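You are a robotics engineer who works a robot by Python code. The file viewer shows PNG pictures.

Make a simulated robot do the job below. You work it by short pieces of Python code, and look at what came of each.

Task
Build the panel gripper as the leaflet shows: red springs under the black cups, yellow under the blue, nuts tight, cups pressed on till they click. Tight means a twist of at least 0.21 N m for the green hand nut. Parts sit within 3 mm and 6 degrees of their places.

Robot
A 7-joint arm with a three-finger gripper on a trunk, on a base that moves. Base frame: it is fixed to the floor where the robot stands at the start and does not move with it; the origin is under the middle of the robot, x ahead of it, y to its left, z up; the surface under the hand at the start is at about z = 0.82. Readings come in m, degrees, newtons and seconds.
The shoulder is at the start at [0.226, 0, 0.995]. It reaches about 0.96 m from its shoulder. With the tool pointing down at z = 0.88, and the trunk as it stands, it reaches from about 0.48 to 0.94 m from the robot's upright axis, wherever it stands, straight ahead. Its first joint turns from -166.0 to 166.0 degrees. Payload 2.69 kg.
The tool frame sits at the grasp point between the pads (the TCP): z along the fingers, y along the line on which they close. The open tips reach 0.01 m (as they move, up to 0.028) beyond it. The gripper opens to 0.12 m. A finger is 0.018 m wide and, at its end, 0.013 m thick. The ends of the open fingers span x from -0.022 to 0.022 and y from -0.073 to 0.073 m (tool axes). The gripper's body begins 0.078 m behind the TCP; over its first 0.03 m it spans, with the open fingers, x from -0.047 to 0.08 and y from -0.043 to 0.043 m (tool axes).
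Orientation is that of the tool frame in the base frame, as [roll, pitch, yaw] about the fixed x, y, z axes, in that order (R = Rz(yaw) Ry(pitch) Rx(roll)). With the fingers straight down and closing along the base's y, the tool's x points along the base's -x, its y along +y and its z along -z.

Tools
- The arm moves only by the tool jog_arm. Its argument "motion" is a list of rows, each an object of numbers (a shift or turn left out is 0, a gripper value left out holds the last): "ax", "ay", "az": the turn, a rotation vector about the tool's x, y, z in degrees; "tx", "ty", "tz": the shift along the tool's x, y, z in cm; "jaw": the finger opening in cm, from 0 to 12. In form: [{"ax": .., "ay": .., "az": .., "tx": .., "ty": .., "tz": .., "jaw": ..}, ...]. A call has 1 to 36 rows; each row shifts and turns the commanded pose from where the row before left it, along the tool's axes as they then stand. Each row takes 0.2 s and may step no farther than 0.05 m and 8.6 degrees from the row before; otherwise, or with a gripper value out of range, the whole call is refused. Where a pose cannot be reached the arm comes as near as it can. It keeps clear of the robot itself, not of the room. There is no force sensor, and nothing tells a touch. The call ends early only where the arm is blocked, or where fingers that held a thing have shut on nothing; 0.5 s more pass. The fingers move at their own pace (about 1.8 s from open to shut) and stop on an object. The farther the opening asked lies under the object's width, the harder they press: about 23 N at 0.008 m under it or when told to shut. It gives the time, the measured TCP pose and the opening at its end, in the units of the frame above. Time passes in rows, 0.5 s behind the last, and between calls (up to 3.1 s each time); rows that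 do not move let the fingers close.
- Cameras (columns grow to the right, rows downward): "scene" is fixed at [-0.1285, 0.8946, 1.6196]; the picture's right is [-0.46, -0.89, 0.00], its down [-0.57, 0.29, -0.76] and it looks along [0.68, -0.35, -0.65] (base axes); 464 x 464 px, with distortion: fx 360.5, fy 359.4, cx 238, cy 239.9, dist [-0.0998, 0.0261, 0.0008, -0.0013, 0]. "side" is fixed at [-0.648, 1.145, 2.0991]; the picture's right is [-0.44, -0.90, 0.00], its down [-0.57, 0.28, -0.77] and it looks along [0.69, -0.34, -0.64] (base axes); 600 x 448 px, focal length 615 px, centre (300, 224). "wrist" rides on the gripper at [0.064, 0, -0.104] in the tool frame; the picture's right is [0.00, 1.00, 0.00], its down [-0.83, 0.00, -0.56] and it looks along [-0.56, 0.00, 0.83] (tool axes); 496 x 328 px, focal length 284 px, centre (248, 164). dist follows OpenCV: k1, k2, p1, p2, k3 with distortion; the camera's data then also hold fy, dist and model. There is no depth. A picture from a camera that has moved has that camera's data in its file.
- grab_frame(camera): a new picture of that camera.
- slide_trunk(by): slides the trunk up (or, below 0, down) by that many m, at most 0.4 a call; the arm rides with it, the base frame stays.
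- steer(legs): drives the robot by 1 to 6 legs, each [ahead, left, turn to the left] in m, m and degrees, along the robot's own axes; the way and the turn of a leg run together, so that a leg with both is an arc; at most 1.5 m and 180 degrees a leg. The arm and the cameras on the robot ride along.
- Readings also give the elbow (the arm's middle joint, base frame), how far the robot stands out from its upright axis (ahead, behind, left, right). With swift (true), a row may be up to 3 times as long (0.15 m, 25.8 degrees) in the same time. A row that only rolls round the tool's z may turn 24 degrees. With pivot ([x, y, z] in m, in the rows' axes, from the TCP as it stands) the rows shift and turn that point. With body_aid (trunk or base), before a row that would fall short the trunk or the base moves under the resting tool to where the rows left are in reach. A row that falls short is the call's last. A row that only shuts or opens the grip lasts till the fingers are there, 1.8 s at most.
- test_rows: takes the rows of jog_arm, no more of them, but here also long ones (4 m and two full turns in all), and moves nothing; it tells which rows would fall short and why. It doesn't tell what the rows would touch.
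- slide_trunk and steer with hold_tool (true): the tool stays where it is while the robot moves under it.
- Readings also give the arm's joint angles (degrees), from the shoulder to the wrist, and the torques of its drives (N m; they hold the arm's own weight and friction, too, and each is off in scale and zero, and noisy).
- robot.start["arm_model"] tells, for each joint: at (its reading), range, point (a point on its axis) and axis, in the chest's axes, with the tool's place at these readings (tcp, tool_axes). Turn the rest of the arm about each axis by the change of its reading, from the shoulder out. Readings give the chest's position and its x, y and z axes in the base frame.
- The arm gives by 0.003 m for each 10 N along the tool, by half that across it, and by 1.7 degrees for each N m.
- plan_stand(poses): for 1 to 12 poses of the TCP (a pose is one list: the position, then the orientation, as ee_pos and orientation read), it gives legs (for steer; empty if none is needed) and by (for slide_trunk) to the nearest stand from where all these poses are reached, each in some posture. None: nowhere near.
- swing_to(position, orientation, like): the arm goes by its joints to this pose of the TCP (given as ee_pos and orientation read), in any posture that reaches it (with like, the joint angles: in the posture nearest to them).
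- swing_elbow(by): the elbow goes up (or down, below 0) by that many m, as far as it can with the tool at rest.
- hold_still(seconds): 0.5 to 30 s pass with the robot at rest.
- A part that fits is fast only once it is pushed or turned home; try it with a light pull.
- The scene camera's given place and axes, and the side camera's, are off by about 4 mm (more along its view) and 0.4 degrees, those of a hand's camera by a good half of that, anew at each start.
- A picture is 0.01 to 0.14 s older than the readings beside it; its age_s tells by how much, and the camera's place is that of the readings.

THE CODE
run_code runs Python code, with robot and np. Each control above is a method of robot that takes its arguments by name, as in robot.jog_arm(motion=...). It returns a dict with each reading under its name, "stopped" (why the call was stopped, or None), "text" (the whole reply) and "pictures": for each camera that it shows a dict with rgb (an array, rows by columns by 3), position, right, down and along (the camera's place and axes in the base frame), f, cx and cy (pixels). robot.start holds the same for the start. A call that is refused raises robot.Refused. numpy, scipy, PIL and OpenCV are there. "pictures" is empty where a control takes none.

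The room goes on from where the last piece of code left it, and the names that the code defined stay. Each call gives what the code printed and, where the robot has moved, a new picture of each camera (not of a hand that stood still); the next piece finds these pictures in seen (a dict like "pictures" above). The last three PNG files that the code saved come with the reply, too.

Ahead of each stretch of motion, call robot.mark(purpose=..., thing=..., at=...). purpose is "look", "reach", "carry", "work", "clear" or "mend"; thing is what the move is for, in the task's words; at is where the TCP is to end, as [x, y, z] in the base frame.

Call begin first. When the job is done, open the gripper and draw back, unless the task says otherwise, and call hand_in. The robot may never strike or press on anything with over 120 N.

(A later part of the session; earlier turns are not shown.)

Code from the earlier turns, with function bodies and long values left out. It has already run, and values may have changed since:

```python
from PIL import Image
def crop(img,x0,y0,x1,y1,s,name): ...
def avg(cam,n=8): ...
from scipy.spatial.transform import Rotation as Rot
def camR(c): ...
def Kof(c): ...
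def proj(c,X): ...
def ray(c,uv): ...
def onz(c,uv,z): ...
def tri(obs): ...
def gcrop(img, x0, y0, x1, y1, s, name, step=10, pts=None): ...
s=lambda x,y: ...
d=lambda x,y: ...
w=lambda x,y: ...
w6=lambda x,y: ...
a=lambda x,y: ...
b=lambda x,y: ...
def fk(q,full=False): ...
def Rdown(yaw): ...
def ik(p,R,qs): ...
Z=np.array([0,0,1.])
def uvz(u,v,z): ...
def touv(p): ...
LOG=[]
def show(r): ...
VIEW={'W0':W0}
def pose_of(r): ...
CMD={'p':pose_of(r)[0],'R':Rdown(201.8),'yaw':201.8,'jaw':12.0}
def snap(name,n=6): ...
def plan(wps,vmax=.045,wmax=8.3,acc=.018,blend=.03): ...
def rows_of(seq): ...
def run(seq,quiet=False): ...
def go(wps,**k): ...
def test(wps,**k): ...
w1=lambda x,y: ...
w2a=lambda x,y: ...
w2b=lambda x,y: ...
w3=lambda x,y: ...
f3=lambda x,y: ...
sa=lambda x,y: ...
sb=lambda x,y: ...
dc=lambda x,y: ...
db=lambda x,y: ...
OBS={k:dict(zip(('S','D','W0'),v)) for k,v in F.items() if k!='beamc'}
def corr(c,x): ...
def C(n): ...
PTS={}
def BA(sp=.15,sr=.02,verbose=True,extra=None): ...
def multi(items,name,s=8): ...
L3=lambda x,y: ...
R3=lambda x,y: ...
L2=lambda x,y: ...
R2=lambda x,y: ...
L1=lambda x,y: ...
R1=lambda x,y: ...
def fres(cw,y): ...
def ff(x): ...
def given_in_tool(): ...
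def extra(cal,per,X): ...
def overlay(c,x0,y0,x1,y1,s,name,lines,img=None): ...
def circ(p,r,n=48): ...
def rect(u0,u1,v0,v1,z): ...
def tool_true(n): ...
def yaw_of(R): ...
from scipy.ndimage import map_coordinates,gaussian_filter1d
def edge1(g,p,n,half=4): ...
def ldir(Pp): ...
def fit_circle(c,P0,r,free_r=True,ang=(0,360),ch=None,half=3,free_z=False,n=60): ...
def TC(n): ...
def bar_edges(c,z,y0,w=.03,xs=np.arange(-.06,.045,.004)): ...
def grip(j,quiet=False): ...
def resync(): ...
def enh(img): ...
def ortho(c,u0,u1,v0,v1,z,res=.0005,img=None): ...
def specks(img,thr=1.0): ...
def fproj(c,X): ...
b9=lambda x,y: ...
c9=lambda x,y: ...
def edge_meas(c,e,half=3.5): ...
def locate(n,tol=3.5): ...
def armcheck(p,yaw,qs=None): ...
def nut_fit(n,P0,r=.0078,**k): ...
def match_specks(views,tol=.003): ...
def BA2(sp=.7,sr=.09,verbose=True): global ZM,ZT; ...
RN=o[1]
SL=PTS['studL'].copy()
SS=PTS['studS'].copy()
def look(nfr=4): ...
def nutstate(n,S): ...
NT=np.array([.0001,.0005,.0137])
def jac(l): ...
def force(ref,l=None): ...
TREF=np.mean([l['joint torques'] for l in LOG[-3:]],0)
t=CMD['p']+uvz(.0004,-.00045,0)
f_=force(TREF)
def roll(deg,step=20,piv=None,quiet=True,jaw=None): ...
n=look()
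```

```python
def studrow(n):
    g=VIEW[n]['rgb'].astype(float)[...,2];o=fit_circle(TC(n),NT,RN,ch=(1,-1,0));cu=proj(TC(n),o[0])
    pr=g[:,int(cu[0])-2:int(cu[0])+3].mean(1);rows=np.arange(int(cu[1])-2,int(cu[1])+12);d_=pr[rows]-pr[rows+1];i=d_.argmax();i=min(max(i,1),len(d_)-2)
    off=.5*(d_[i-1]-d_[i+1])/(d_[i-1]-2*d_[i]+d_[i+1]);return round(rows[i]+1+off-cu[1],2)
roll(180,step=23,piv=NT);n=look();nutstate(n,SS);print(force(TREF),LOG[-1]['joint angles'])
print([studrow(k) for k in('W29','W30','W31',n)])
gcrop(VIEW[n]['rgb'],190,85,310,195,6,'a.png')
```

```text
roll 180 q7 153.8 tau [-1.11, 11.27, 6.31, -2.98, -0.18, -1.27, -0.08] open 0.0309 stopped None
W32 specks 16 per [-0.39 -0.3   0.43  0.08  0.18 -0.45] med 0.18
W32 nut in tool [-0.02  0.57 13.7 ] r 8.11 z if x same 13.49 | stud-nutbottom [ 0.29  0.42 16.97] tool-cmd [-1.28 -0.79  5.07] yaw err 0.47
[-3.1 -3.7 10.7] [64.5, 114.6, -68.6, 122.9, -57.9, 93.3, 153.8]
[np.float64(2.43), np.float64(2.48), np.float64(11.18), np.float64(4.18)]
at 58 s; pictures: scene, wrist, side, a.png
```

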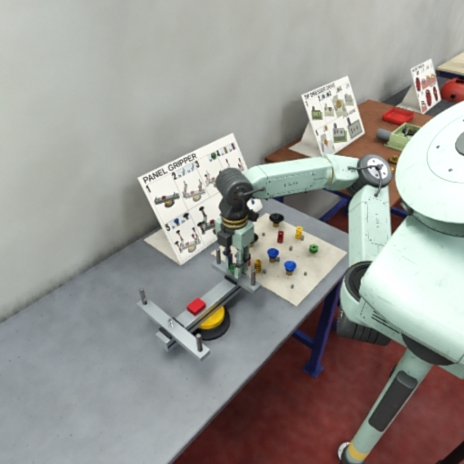

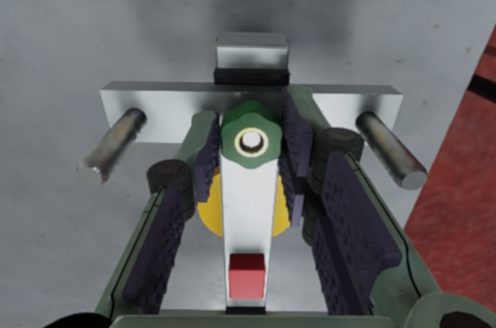

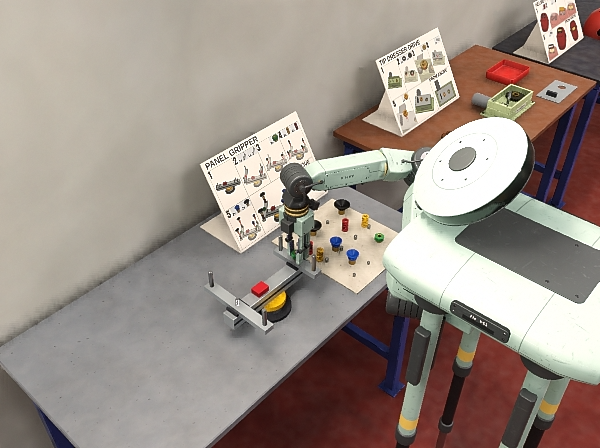

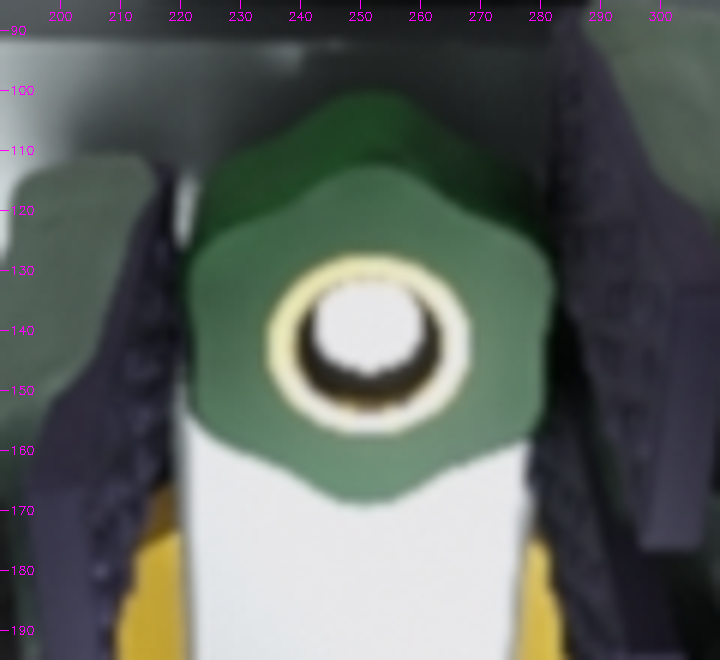

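```python
def jog(rows,piv=None):
    kw={} if piv is None else dict(pivot=[float(piv[0]),float(piv[1]),0.]);pv=np.zeros(3) if piv is None else np.array([piv[0],piv[1],0])
    rows=[{k:float(v) for k,v in r_.items()} for r_ in rows]
    r=robot.jog_arm(motion=rows,**kw)
    for w_ in rows:
        R0=CMD['R'];R1=R0@Rot.from_euler('z',w_.get('az',0),degrees=True).as_matrix()
        CMD['p']=CMD['p']+R0@pv+R0@np.array([w_.get(k,0) for k in('tx','ty','tz')])/100-R1@pv
        CMD.update(R=R1,yaw=CMD['yaw']-w_.get('az',0),jaw=w_.get('jaw',CMD['jaw']))
    LOG.append({k:v for k,v in r.items() if k!='pictures'})
    print('t',r['clock'],'q',r['joint angles'],'tau',r['joint torques'],'open',r['opening'],'stopped',r['stopped'])
    if r['stopped']: print(r['text']);raise RuntimeError('stopped')
    return r
def shift_row(dw): t=CMD['R'].T@dw*100;return dict(tx=t[0],ty=t[1],tz=t[2])
jog([shift_row(uvz(-.0004,-.0005,.0028)),dict(jaw=4.0)]+[dict(az=-300/13)]*13,piv=NT)
n=look();nutstate(n,SS);print(force(TREF))
gcrop(VIEW[n]['rgb'],190,85,310,195,6,'a.png')
```

```text
t 61.3 q [60.6, 105.1, -64.6, 123.2, -62.9, 101.7, -141.4] tau [-0.39, 14.12, 8.88, -3.37, -0.12, -0.19, -0.08] open 0.0397 stopped None
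W33 specks 17 per [-0.21  1.04  0.4   0.06 -0.04  0.06] med 0.28
W33 nut in tool [ 0.02  0.49 13.7 ] r 7.9 z if x same 13.56 | stud-nutbottom [ 0.22  0.07 16.61] tool-cmd [-0.72 -0.19  2.63] yaw err 0.02
[-0.3 -0.1  0.4]
at 61 s; pictures: scene, wrist, side, a.png
```

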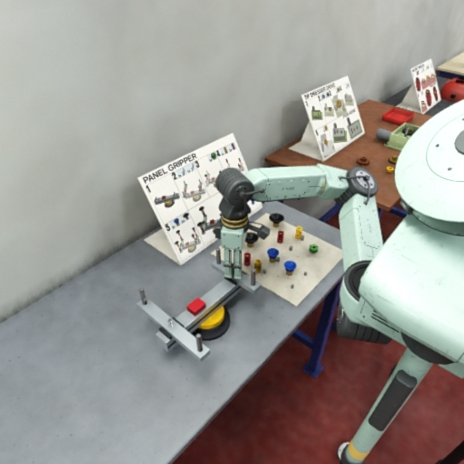

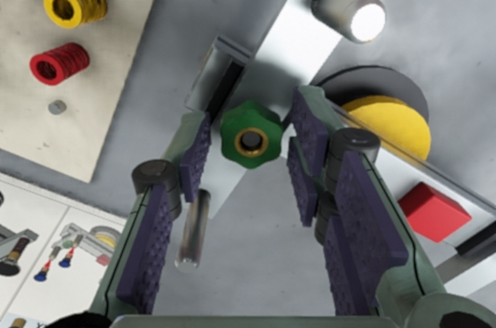

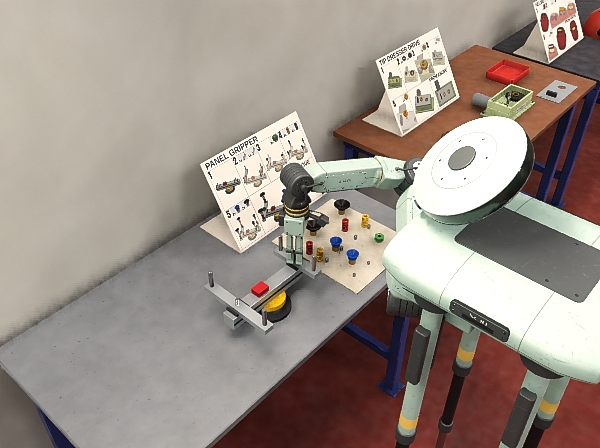

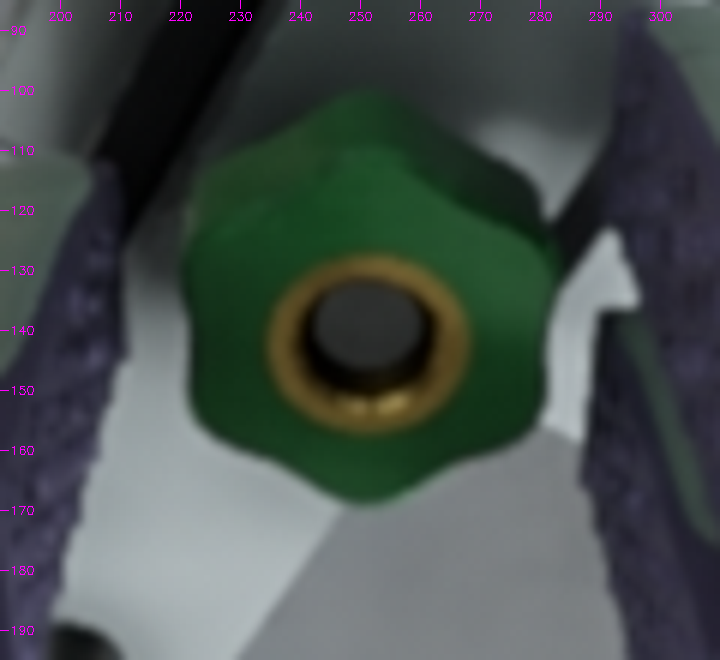

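```python
def nut_angle(n,P0=None):
    c=TC(n);P0=fit_circle(c,NT,RN,ch=(1,-1,0))[0];f=c['rgb'].astype(float);g=(f[...,1]-(f[...,0]+f[...,2])/2)/(f.sum(2)+20)
    an=np.radians(np.arange(135,226,2.));rs=np.arange(.011,.019,.0001);out=[]
    for a_ in an:
        uv=proj(c,P0+rs[:,None]*[np.cos(a_),np.sin(a_),0]);v=map_coordinates(g,[uv[:,1]-.5,uv[:,0]-.5],order=1);out.append(rs[np.argmin(gaussian_filter1d(v,4,order=1))])
    A=np.c_[np.ones(len(an)),np.cos(6*an),np.sin(6*an),np.sin(an)];k=np.linalg.lstsq(A,np.array(out),rcond=None)[0];return round(np.degrees(np.arctan2(k[2],k[1]))/6,1)
def stroke(deg=300,j=0.,dz=.125):
    k=int(np.ceil((deg-8)/23.5));return jog([dict(jaw=j),dict(az=8,tz=dz)]+[dict(az=(deg-8)/k)]*k,piv=NT)
def back(deg=300):
    k=int(np.ceil(deg/23.5));return jog([dict(jaw=4.0)]+[dict(az=-deg/k)]*k,piv=NT)
print(nut_angle(n))
stroke(j=2.5);n=look();nutstate(n,SS);print(force(TREF),nut_angle(n),studrow(n))
gcrop(VIEW[n]['rgb'],190,85,310,195,6,'a.png')
```

```text
-0.1
t 65.2 q [65.4, 115.4, -69.0, 123.3, -57.5, 91.8, 153.3] tau [-0.77, 12.39, 7.58, -4.12, 0.01, -0.09, -0.02] open 0.0308 stopped None
W34 specks 17 per [-0.47 -0.37 -0.25  0.17  0.09 -0.23] med 0.19
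W34 nut in tool [-0.32  0.44 13.7 ] r 8.08 z if x same 12.96 | stud-nutbottom [ 0.07  0.39 18.82] tool-cmd [-0.7  -0.5   1.67] yaw err 0.14
[-0.4  0.   3.1] 0.3 5.46
at 65 s; pictures: scene, wrist, side, a.png
```

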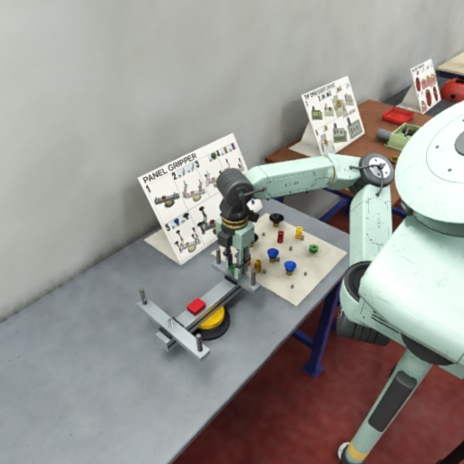

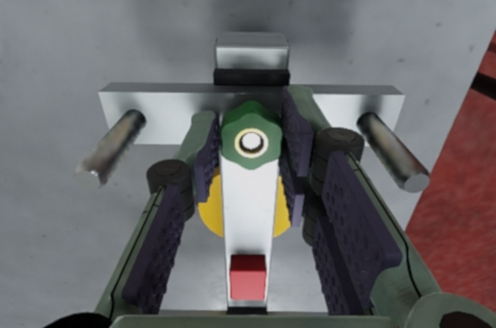

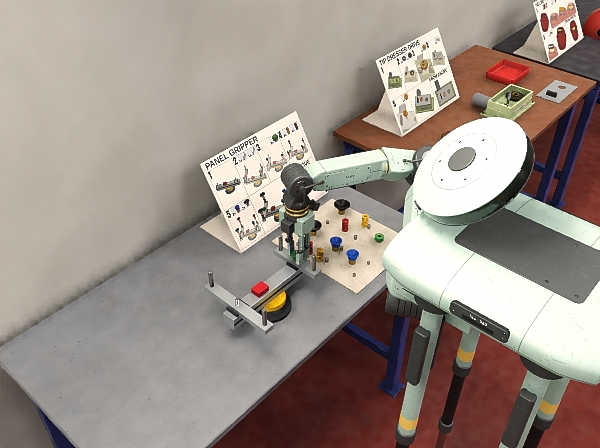

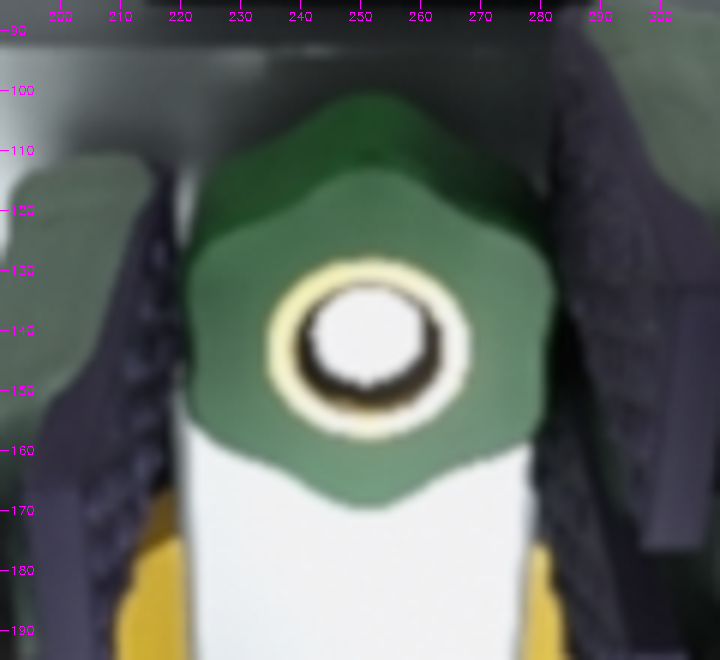

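```python
def cycle(j=2.5,deg=300):
    k=int(np.ceil(deg/23.5));k2=int(np.ceil((deg-8)/23.5))
    return jog([dict(jaw=4.0)]+[dict(az=-300/13)]*13+[dict(jaw=j),dict(az=8,tz=.125*deg/300)]+[dict(az=(deg-8)/k2)]*k2,piv=NT)
for i in range(3):
    r=cycle();n=look();nutstate(n,SS);an=nut_angle(n);print(force(TREF),an,studrow(n))
    if abs(an)>3 or abs(r['joint torques'][6]+.06)>.13: break
gcrop(VIEW[n]['rgb'],190,85,310,195,6,'a.png')
```

```text
t 72.5 q [64.9, 114.0, -68.7, 123.6, -58.3, 92.7, 154.0] tau [0.62, 12.88, 9.4, -4.41, 0.15, 0.53, -0.08] open 0.0308 stopped None
W35 specks 17 per [-0.11  1.08  0.52  0.02  0.02 -0.24] med 0.19
W35 nut in tool [-0.4   0.49 13.7 ] r 8.19 z if x same 12.82 | stud-nutbottom [ 0.2  -0.23 21.09] tool-cmd [-0.81  0.09  0.66] yaw err 0.22
[ 1.5  2.3 -2.7] 0.6 6.8
t 79.8 q [64.2, 113.4, -68.8, 123.6, -59.1, 93.7, 154.8] tau [-2.44, 12.03, 9.06, -4.21, 0.54, -1.04, -0.08] open 0.0312 stopped None
W36 specks 16 per [-0.41 -0.05 -0.13 -0.02  0.18 -0.62] med 0.13
W36 nut in tool [-1.5   0.47 13.7 ] r 8.18 z if x same 10.92 | stud-nutbottom [ 0.47  1.03 21.86] tool-cmd [-1.11 -0.78  1.13] yaw err 0.26
[-0.1 -4.7  1.2] 1.4 7.57
t 87.1 q [63.9, 112.3, -68.5, 123.5, -59.4, 94.4, 154.7] tau [0.24, 12.06, 8.95, -3.35, 0.06, -0.31, 0.02] open 0.0307 stopped None
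W37 specks 11 per [-0.07  0.6   0.71 -0.01  0.17 -0.5 ] med 0.16
W37 nut in tool [-0.99  0.48 13.7 ] r 8.19 z if x same 11.8 | stud-nutbottom [ 0.05  0.66 23.1 ] tool-cmd [-0.54 -0.63  1.14] yaw err 0.68
[-0.1 -0.6  2. ] -1.9 8.86
at 87 s; pictures: scene, wrist, side, a.png
```

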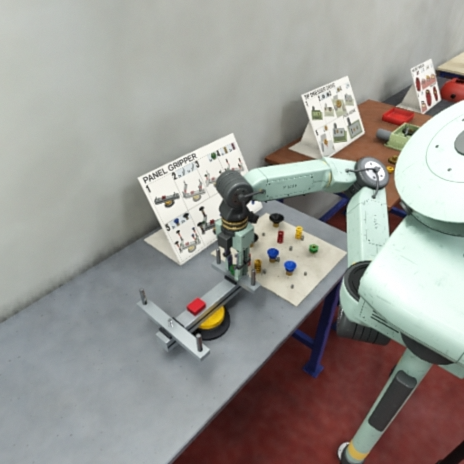

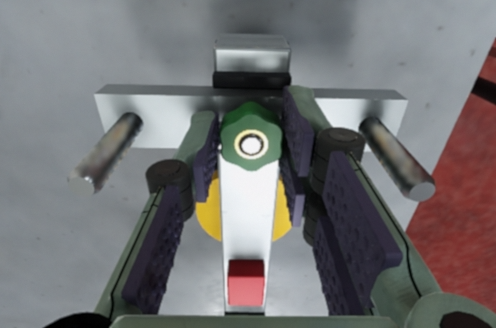

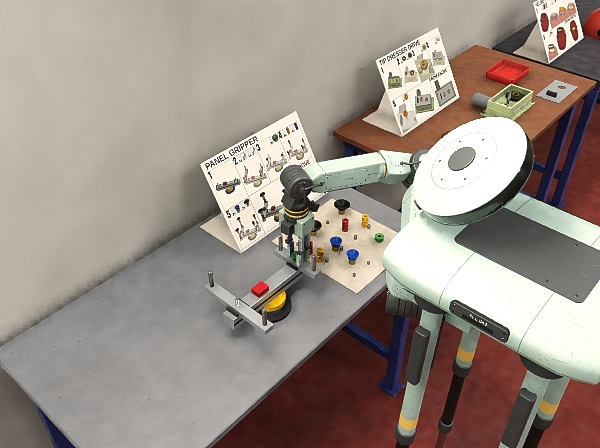

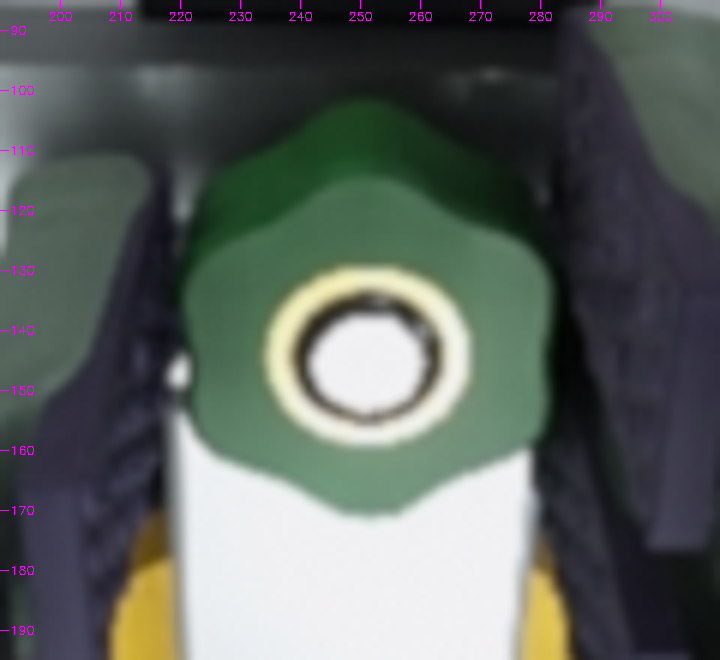

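```python
r=jog([dict(jaw=0.),dict(az=6),dict(az=6)],piv=NT);n=look();nutstate(n,SS);print(force(TREF),nut_angle(n),studrow(n))
print([l['joint torques'][6] for l in LOG])
```

```text
t 88.1 q [65.0, 115.0, -69.6, 123.6, -58.1, 92.0, 164.7] tau [-1.24, 12.12, 8.99, -5.1, 0.33, -0.95, 0.36] open 0.0307 stopped None
W38 specks 21 per [-1.68  0.85  1.01  0.05  0.27 -0.47] med 0.21
W38 nut in tool [-1.64  0.1  13.7 ] r 8.12 z if x same 10.69 | stud-nutbottom [ 0.69  1.15 23.27] tool-cmd [-1.12 -1.01  0.96] yaw err 1.31
[-1.1 -3.4  0.1] -13.4 8.62
[-0.07, -0.12, -0.08, -0.05, -0.11, -0.03, -0.06, -0.11, -0.12, -0.01, -0.13, -0.06, -0.11, 0.01, -0.05, -0.14, -0.05, -0.07, -0.12, -0.05, -0.1, -0.1, -0.04, -0.13, -0.11, -0.07, -0.06, -0.08, -0.06, -0.05, -0.04, -0.06, -0.08, -0.06, -0.08, -0.08, -0.02, -0.08, -0.08, 0.02, 0.36]
at 88 s; pictures: scene, wrist, side
```

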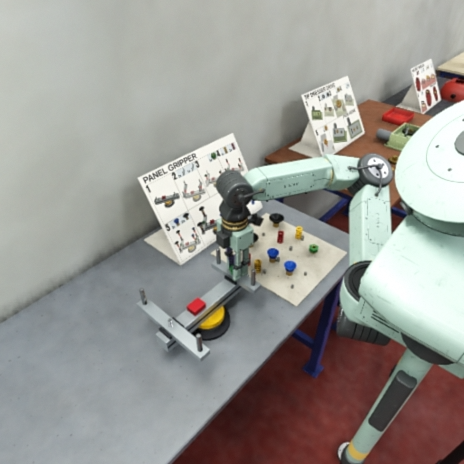

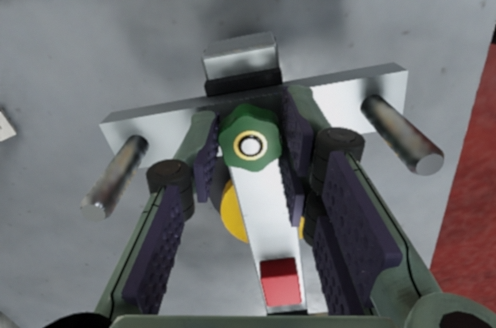

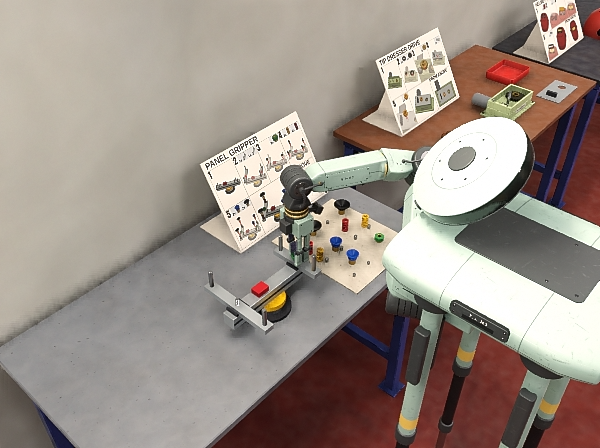

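```python
NBp=PTS['nutB'].copy();q_=touv(NBp)
Image.fromarray(np.hstack([ortho(C(n),q_[0]-.03,q_[0]+.03,q_[1]-.03,q_[1]+.03,.8467,.00015) for n in('W0','W31')])).save('a.png')
Image.fromarray(ortho(C('W0'),.50,.88,-.05,.3,.8256,.0004)).save('b.png')
print(CMD['yaw'])
for yw in(52,82,112):
    armcheck(NBp+Z*.0137,yw,[100,105,-70,120,-65,90,0])
    test([(CMD['p']+Z*.065,CMD['yaw']+20,4.2),(NBp+Z*.16,yw-25,None),(NBp+Z*.05,yw,None),(NBp+Z*.0137,None,None)],blend=.04)
```

```text
-79.9999999999999
[107. 102. -80. 122. -75.  92. -14.] 0.0 elbow [ 0.2523 -0.0195  1.074 ] wrist [0.6075 0.0454 1.0958]
19 every row is in reach
[107.  99. -79. 122. -76.  95. -44.] 0.0 elbow [ 0.2543 -0.0232  1.058 ] wrist [0.6075 0.0454 1.0958]
23 every row is in reach
[106.  97. -77. 122. -77.  97. -73.] 0.0 elbow [ 0.2565 -0.0259  1.0446] wrist [0.6075 0.0454 1.0958]
26 every row is in reach
at 88 s; pictures: scene, wrist, side, a.png, b.png
```

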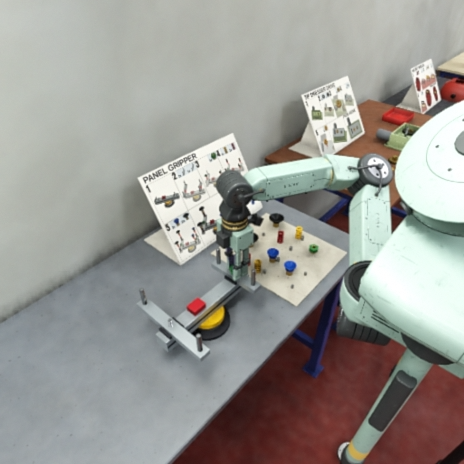

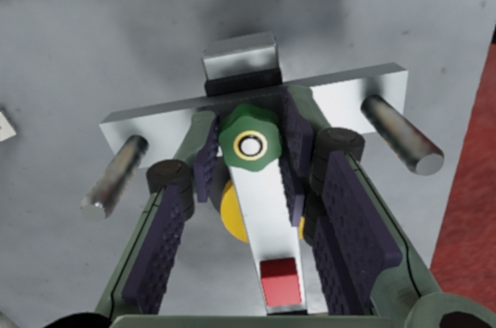

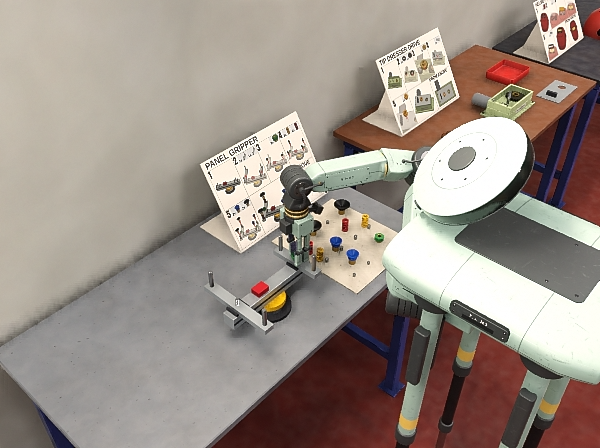

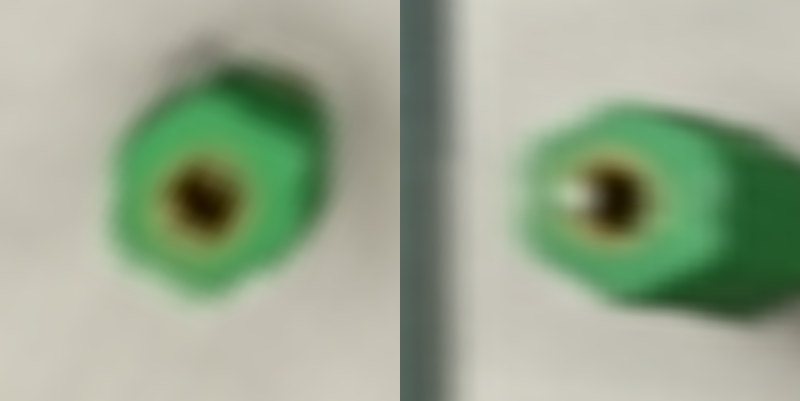

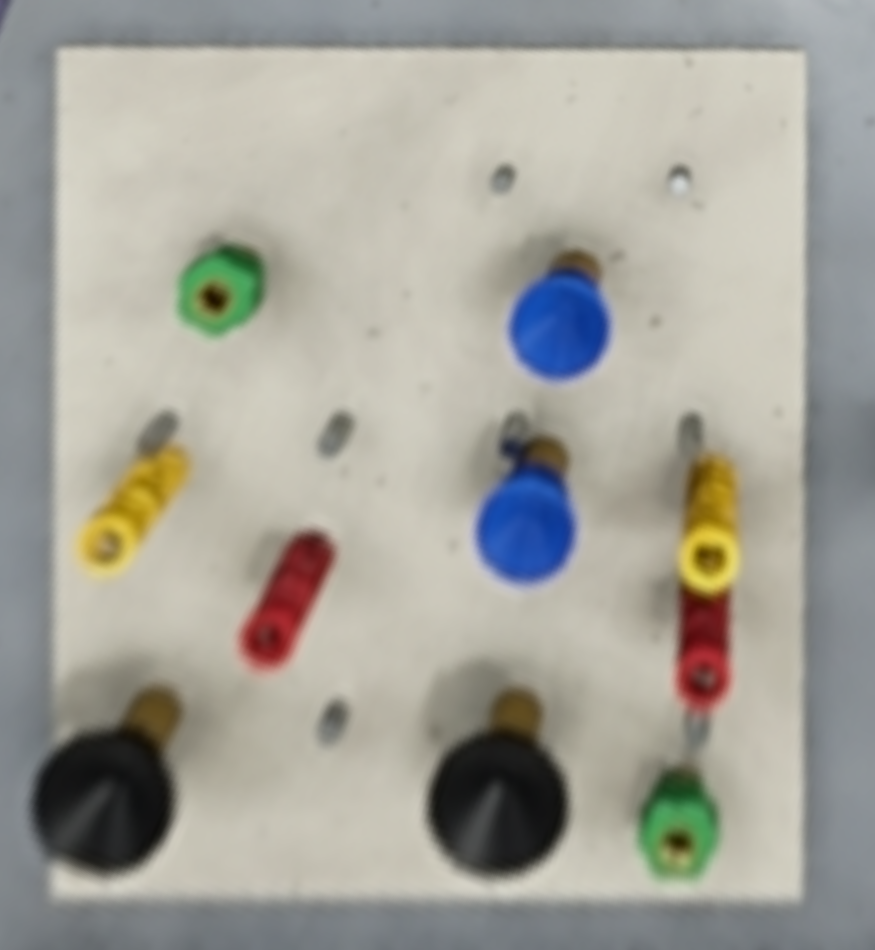

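```python
robot.mark(purpose='clear',thing='green hand nut',at=list(CMD['p']+Z*.065))
grip(4.2,True)
robot.mark(purpose='reach',thing='second green hand nut',at=list(NBp+Z*.0137))
go([(CMD['p']+Z*.07,CMD['yaw']+25,None),(NBp+Z*.15,62,None),(NBp+Z*.05,82,None)],blend=.035)
n=look();p,R=tool_true(n);hh=R.T@(NBp-p);o=nut_fit(n,hh,half=4);print(hh,o)
overlay(TC(n),190,60,310,170,8,'a.png',[circ(o[0],o[1]),circ(o[0],.0142)])
D2=avg('side');S2=avg('scene');multi([(D2['rgb'],265,230,335,290),(S2['rgb'],205,240,275,300)],'b.png',10)
```

```text
t 93.9 stopped None pos [0.548, 0.2715, 0.8994] ori [-179.7, 0.1, 82.1] open 0.0413
  q [106.1, 101.5, -74.4, 119.5, -72.1, 97.8, -44.0] tau [-0.34, 15.37, 10.21, -2.63, 0.06, -0.13, -0.03] elbow [0.25, 0.0789, 1.0745] base [-0.0318, 0.3351, 21.8] chest [0.0865, 0.3869, 0.994]
  rows 22 cmd uv [0.6075 0.0454 0.8967] err mm(uvz) [2.3 1.1 2.7] deg [-0.06  0.31  0.1 ]
W39 specks 0 per [0. 0. 0. 0. 0. 0.] med None
[ 0.     -0.0011  0.0526] (array([-0.0007, -0.0005,  0.0526]), np.float64(0.007815640292639165), np.float64(0.005057369266396692))
at 94 s; pictures: scene, wrist, side, a.png, b.png
```

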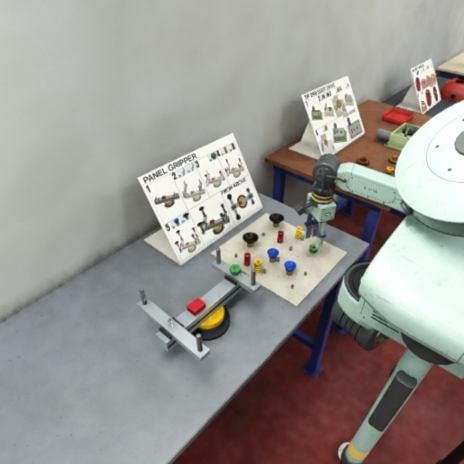

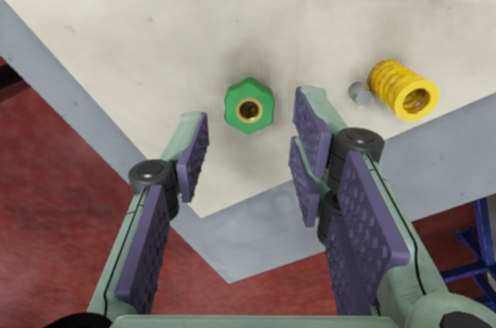

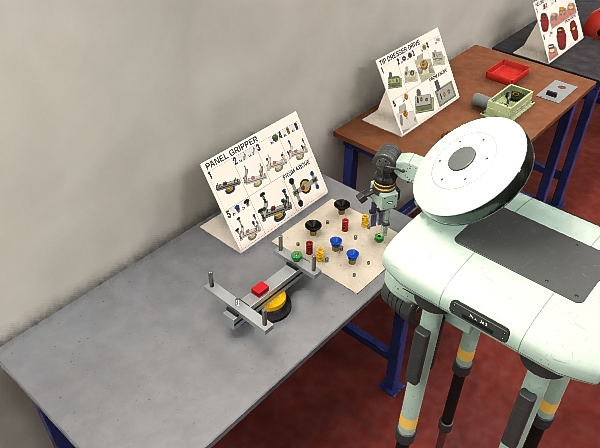

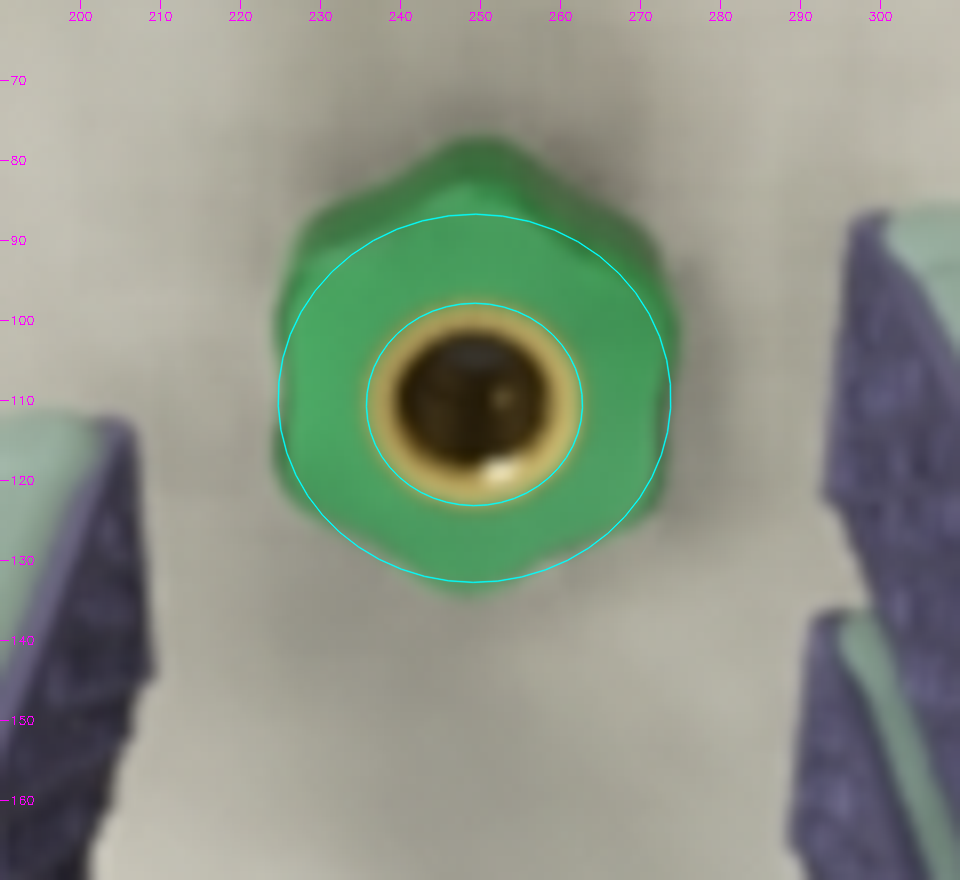

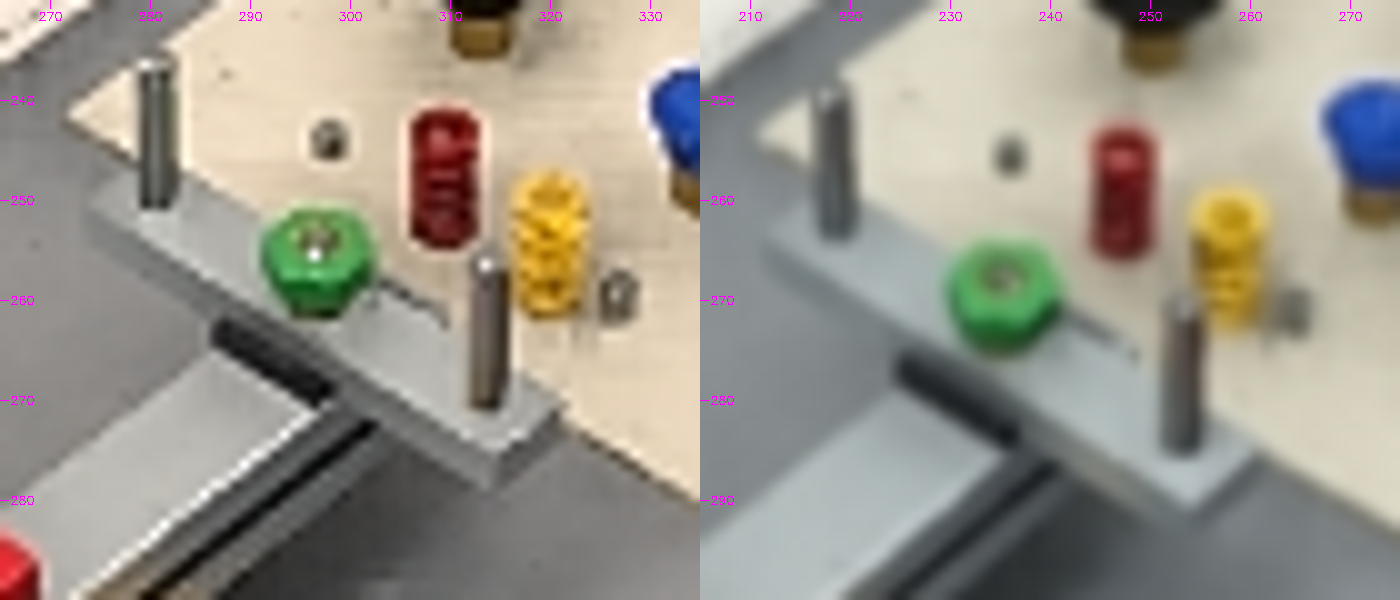

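```python
OBS['nutB'][n]=tuple(proj(TC(n),o[0]))
t=CMD['p']+R@(o[0]-[0,.0004,.0137])
go([(t,None,None,.012)],acc=.008)
n=look();p,R=tool_true(n);hh=R.T@(NBp-p);o=nut_fit(n,hh,half=4);print(hh,o,nut_fit(n,o[0],r=RN,free_z=True))
t=CMD['p']+R@np.array([o[0][0],o[0][1]-.0004,0]) if np.hypot(o[0][0],o[0][1]-.0004)>.0007 else CMD['p']
run([(t,CMD['yaw'],0.),(t,CMD['yaw'],0.)])
n=look();o=nut_fit(n,o[0]);print(o,nut_fit(n,o[0],r=.00783,free_z=True));assert LOG[-1]['opening']>.029
robot.mark(purpose='carry',thing='second green hand nut',at=list(SL+Z*.02))
go([(t+Z*.12,100,None),(uvz(.635,.22,1.025),155,None),(SL+Z*.08,262,None),(SL+Z*.040,270,None,.02)],vmax=.038,acc=.012,blend=.04)
n=look(6);p,R=tool_true(n);o=nut_fit(n,o[0]);print(o)
NT=o[0].copy();nutstate(n,SL)
overlay(C(n),0,0,496,328,3,'a.png',[circ(SL,.0042),circ(SL-Z*.0228,.0055),rect(.6762-.116,.6762+.116,.5714,.6014,.9178),rect(.6565,.696,.3228,.6209,.9022)])
```

```text
t 95.2 stopped None pos [0.5458, 0.2684, 0.8591] ori [-179.6, 0.1, 82.0] open 0.0413
  q [106.7, 98.7, -78.8, 121.7, -76.6, 95.0, -43.7] tau [-0.11, 14.94, 10.42, -1.49, -0.15, -0.12, -0.06] elbow [0.2462, 0.0765, 1.0543] base [-0.0318, 0.3351, 21.8] chest [0.0865, 0.3868, 0.994]
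  rows 5 cmd uv [0.6063 0.0451 0.8577] err mm(uvz) [ 0.3 -0.7  1.4] deg [-0.04  0.41 -0.  ]
W40 specks 0 per [0. 0. 0. 0. 0. 0.] med None
[0.0028 0.0001 0.0132] (array([0.0017, 0.0001, 0.0132]), np.float64(0.007859035788720074), np.float64(0.04512171960527854)) (array([0.0023, 0.0001, 0.0121]), np.float64(0.007781852405875434), np.float64(0.04499494377384512))
t 96.1 stopped None pos [0.545, 0.2706, 0.8587] ori [-179.8, 0.1, 82.3] open 0.0308
  q [106.7, 98.7, -78.8, 121.9, -76.5, 95.0, -43.9] tau [-0.33, 15.18, 9.85, -1.97, -0.02, -0.13, -0.08] elbow [0.2462, 0.0765, 1.0543] base [-0.0318, 0.3351, 21.8] chest [0.0865, 0.3868, 0.994]
  rows 2 cmd uv [0.6069 0.0467 0.8577] err mm(uvz) [-0.2  0.   1. ] deg [-0.07  0.21  0.3 ]
W41 specks 0 per [0. 0. 0. 0. 0. 0.] med None
(array([-0.0001,  0.0004,  0.0132]), np.float64(0.007922502810098188), np.float64(0.03576665840407823)) (array([0.0007, 0.0004, 0.0118]), 0.00783, np.float64(0.045364666001130975))
t 102.0 stopped None pos [0.4076, 0.7966, 0.9823] ori [179.9, -0.2, -90.1] open 0.0308
  q [20.1, 107.3, -68.9, 105.8, -66.8, 104.6, -156.1] tau [-0.07, 15.21, 9.92, -3.12, 0.0, -0.11, -0.16] elbow [0.5172, 0.4688, 1.1131] base [-0.0318, 0.3351, 21.8] chest [0.0859, 0.3862, 0.9953]
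  rows 27 cmd uv [0.6762 0.5864 0.9806] err mm(uvz) [ 0.2 -0.5  1.7] deg [-0.2  0.1 -0.1]
W42 specks 22 per [-0.42  0.22  0.19  0.24  0.03  0.01] med 0.11
(array([0.    , 0.0005, 0.0132]), np.float64(0.007959598450002811), np.float64(0.04580203498361947))
W42 nut in tool [-0.    0.54 13.2 ] r 7.96 z if x same 13.2 | stud-nutbottom [ 0.86  1.27 -6.99] tool-cmd [-0.15 -1.36  1.29] yaw err -0.04
at 102 s; pictures: scene, wrist, side, a.png
```

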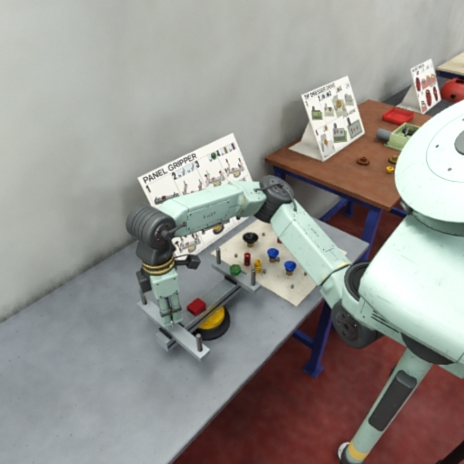

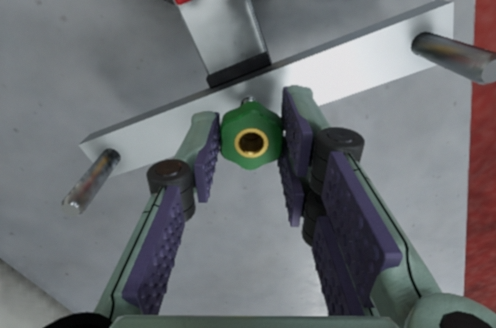

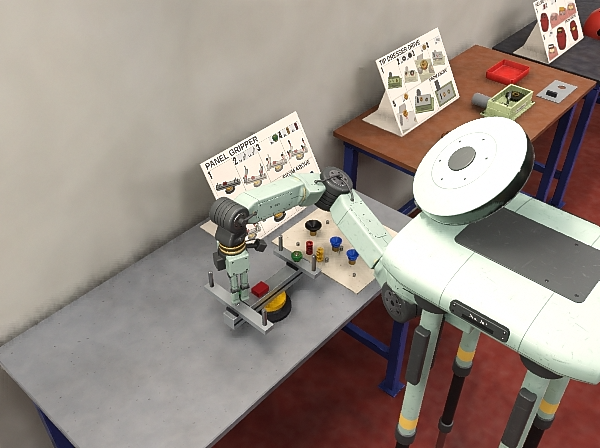

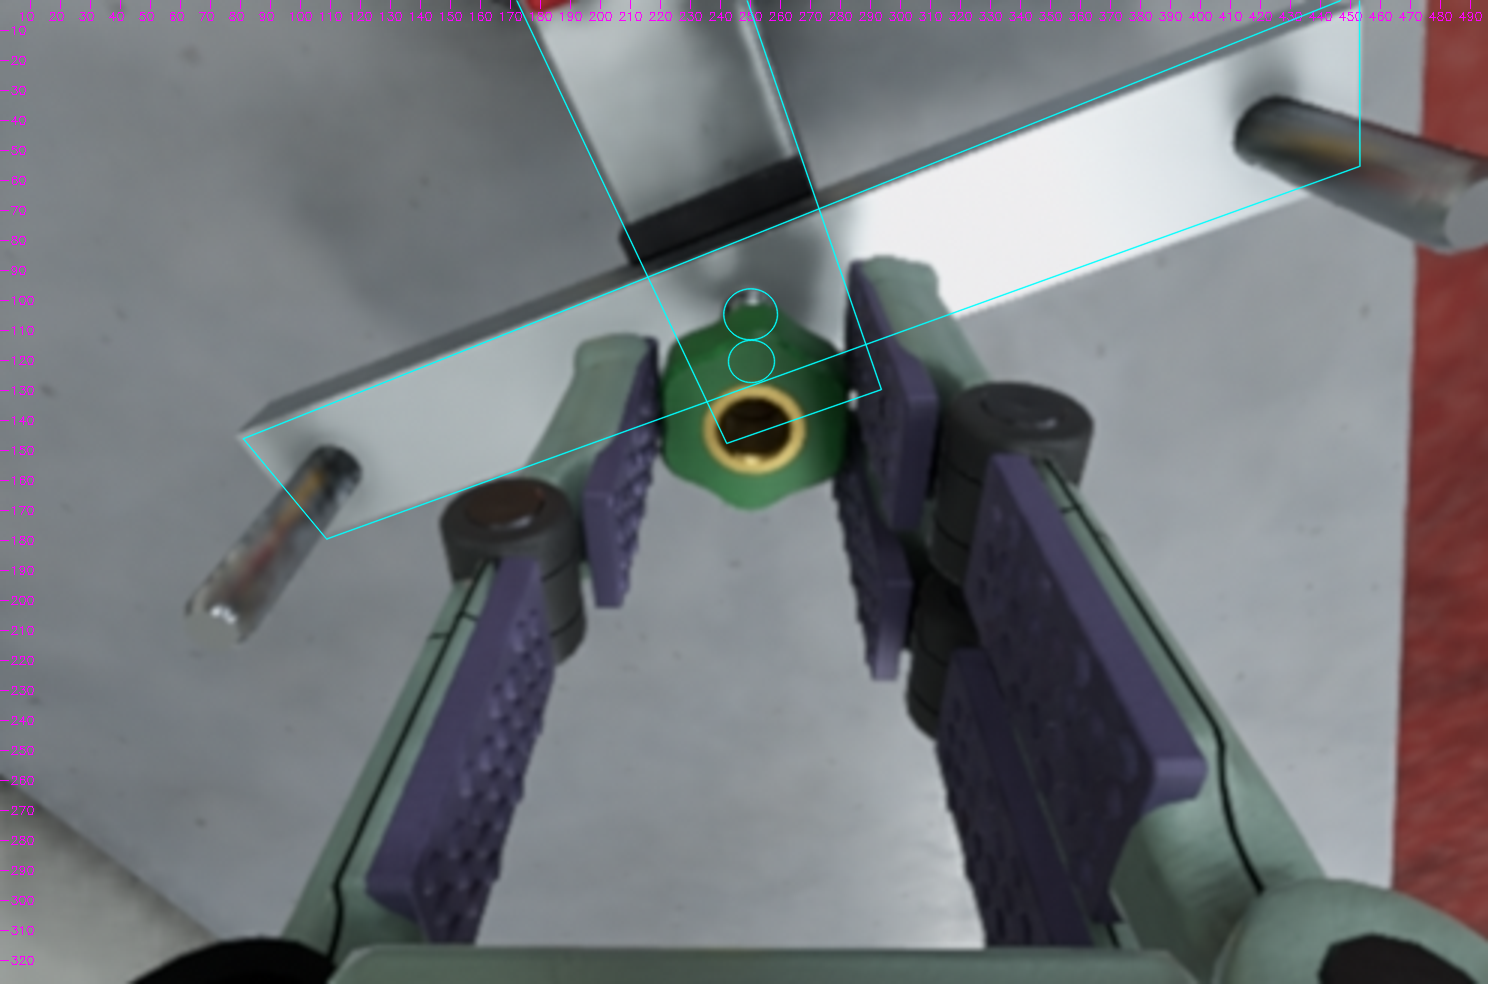

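```python
NT=np.array([.0004,.0005,.0125]);NB=NT+[0,0,.0211]
def align(S,off,dz):
    p,R=tool_true(n);e=S-(p+R@off);return CMD['p']+e*[1,1,0]+Z*(e[2]+dz),e
t,e=align(SL,NB,.0025);t0=CMD['p'].copy()
run([(t+Z*z,CMD['yaw'],0.) for z in(.002,0)],True);n=look();nutstate(n,SL)
TREF=np.mean([l['joint torques'] for l in LOG[-2:]],0)
t,e=align(SL,NB,-.005);t=t-e*[.3,.3,0];d_=CMD['p'][2]-t[2]
run([(t+Z*z,CMD['yaw'],0.) for z in np.linspace(d_,0,5)[1:]],True);n=look();nutstate(n,SL);f_=force(TREF);print('F',f_)
assert f_[2]<5
t=CMD['p']+uvz(f_[0],f_[1],0)*.00015
run([(t-Z*z,CMD['yaw'],0.) for z in np.linspace(0,.012,5)[1:]],True);n=look();nutstate(n,SL);f_=force(TREF);print('F',f_,studrow(n))
```

```text
W43 specks 23 per [-0.16  0.75  0.32  0.12  0.03  0.01] med 0.11
W43 nut in tool [ 0.38  0.5  12.5 ] r 7.89 z if x same 12.46 | stud-nutbottom [ 0.71 -0.63 -3.58] tool-cmd [-0.89 -0.72  2.37] yaw err -0.13
W44 specks 24 per [ 0.05  0.43  1.65  0.08  0.01 -0.02] med 0.13
W44 nut in tool [ 0.37  0.52 12.5 ] r 7.91 z if x same 12.45 | stud-nutbottom [ 0.25 -0.63  4.6 ] tool-cmd [-0.96 -0.27  2.77] yaw err -0.15
F [ 0.   0.1 -0.8]
W45 specks 23 per [-0.53 -0.3   0.01  0.15  0.02 -0.03] med 0.15
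W45 nut in tool [ 0.46  0.52 12.5 ] r 7.94 z if x same 12.6 | stud-nutbottom [-0.02  0.42 14.76] tool-cmd [-0.71 -1.25  4.62] yaw err -0.13
F [ 2.6 -2.   3.7] 2.48
at 105 s; pictures: scene, wrist, side
```

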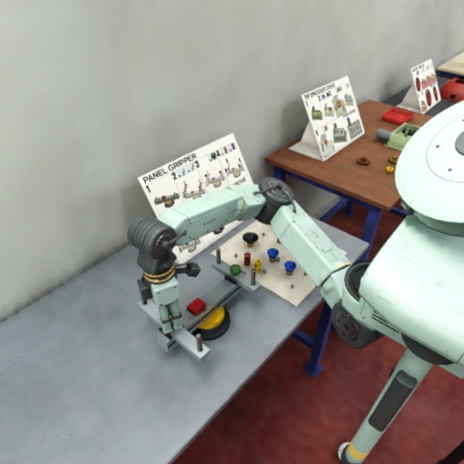

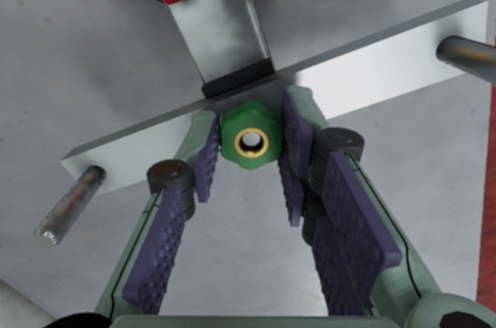

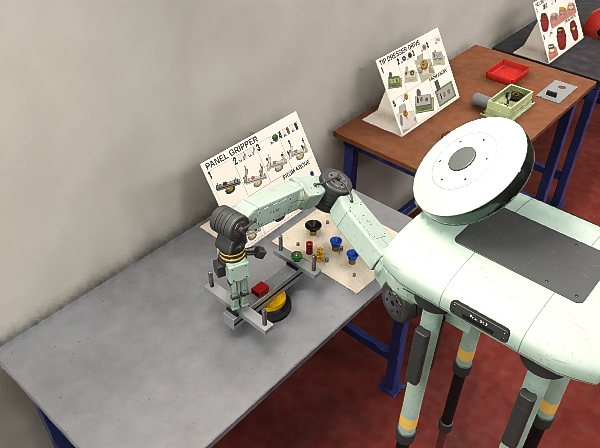

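```python
robot.mark(purpose='work',thing='second green hand nut',at=list(SL+Z*.0117))
jog([dict(az=8,**shift_row(uvz(.0003,-.0003,-.0013)))]+[dict(az=312/14)]*14,piv=NT)
n=look();nutstate(n,SL);f_=force(TREF);print(f_,nut_angle(n),studrow(n))
jog([shift_row(uvz(f_[0],f_[1],0)*.00012+Z*.002),dict(jaw=4.0)]+[dict(az=-300/13)]*13,piv=NT)
n=look();nutstate(n,SL);print(force(TREF),nut_angle(n),studrow(n))
gcrop(VIEW[n]['rgb'],190,85,310,195,6,'a.png')
```

```text
t 108.3 q [23.2, 115.9, -77.9, 107.7, -61.6, 92.8, 159.6] tau [-1.12, 14.15, 8.06, -3.87, -0.26, -0.86, -0.04] open 0.0308 stopped None
W46 specks 8 per [-1.53 -0.37  0.68  0.05  0.03 -0.09] med 0.15
W46 nut in tool [ 0.31  0.53 12.5 ] r 8.08 z if x same 12.35 | stud-nutbottom [ 0.22 -0.17 16.92] tool-cmd [-1.34 -0.38  3.76] yaw err 0.34
[-1.6 -3.1  4.8] 2.6 3.88
t 111.8 q [20.2, 104.6, -70.3, 108.0, -69.4, 103.3, -135.7] tau [-0.99, 16.3, 9.97, -3.02, -0.09, -0.03, -0.05] open 0.0396 stopped None
W47 specks 0 per [0. 0. 0. 0. 0. 0.] med None
W47 nut in tool [-0.38  0.63 12.5 ] r 7.8 z if x same 11.13 | stud-nutbottom [ 0.29 -0.1  16.56] tool-cmd [-1.05 -0.42  2.11] yaw err 0.33
[ 0.2  0.2 -1.4] 1.2 11.73
at 112 s; pictures: scene, wrist, side, a.png
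```

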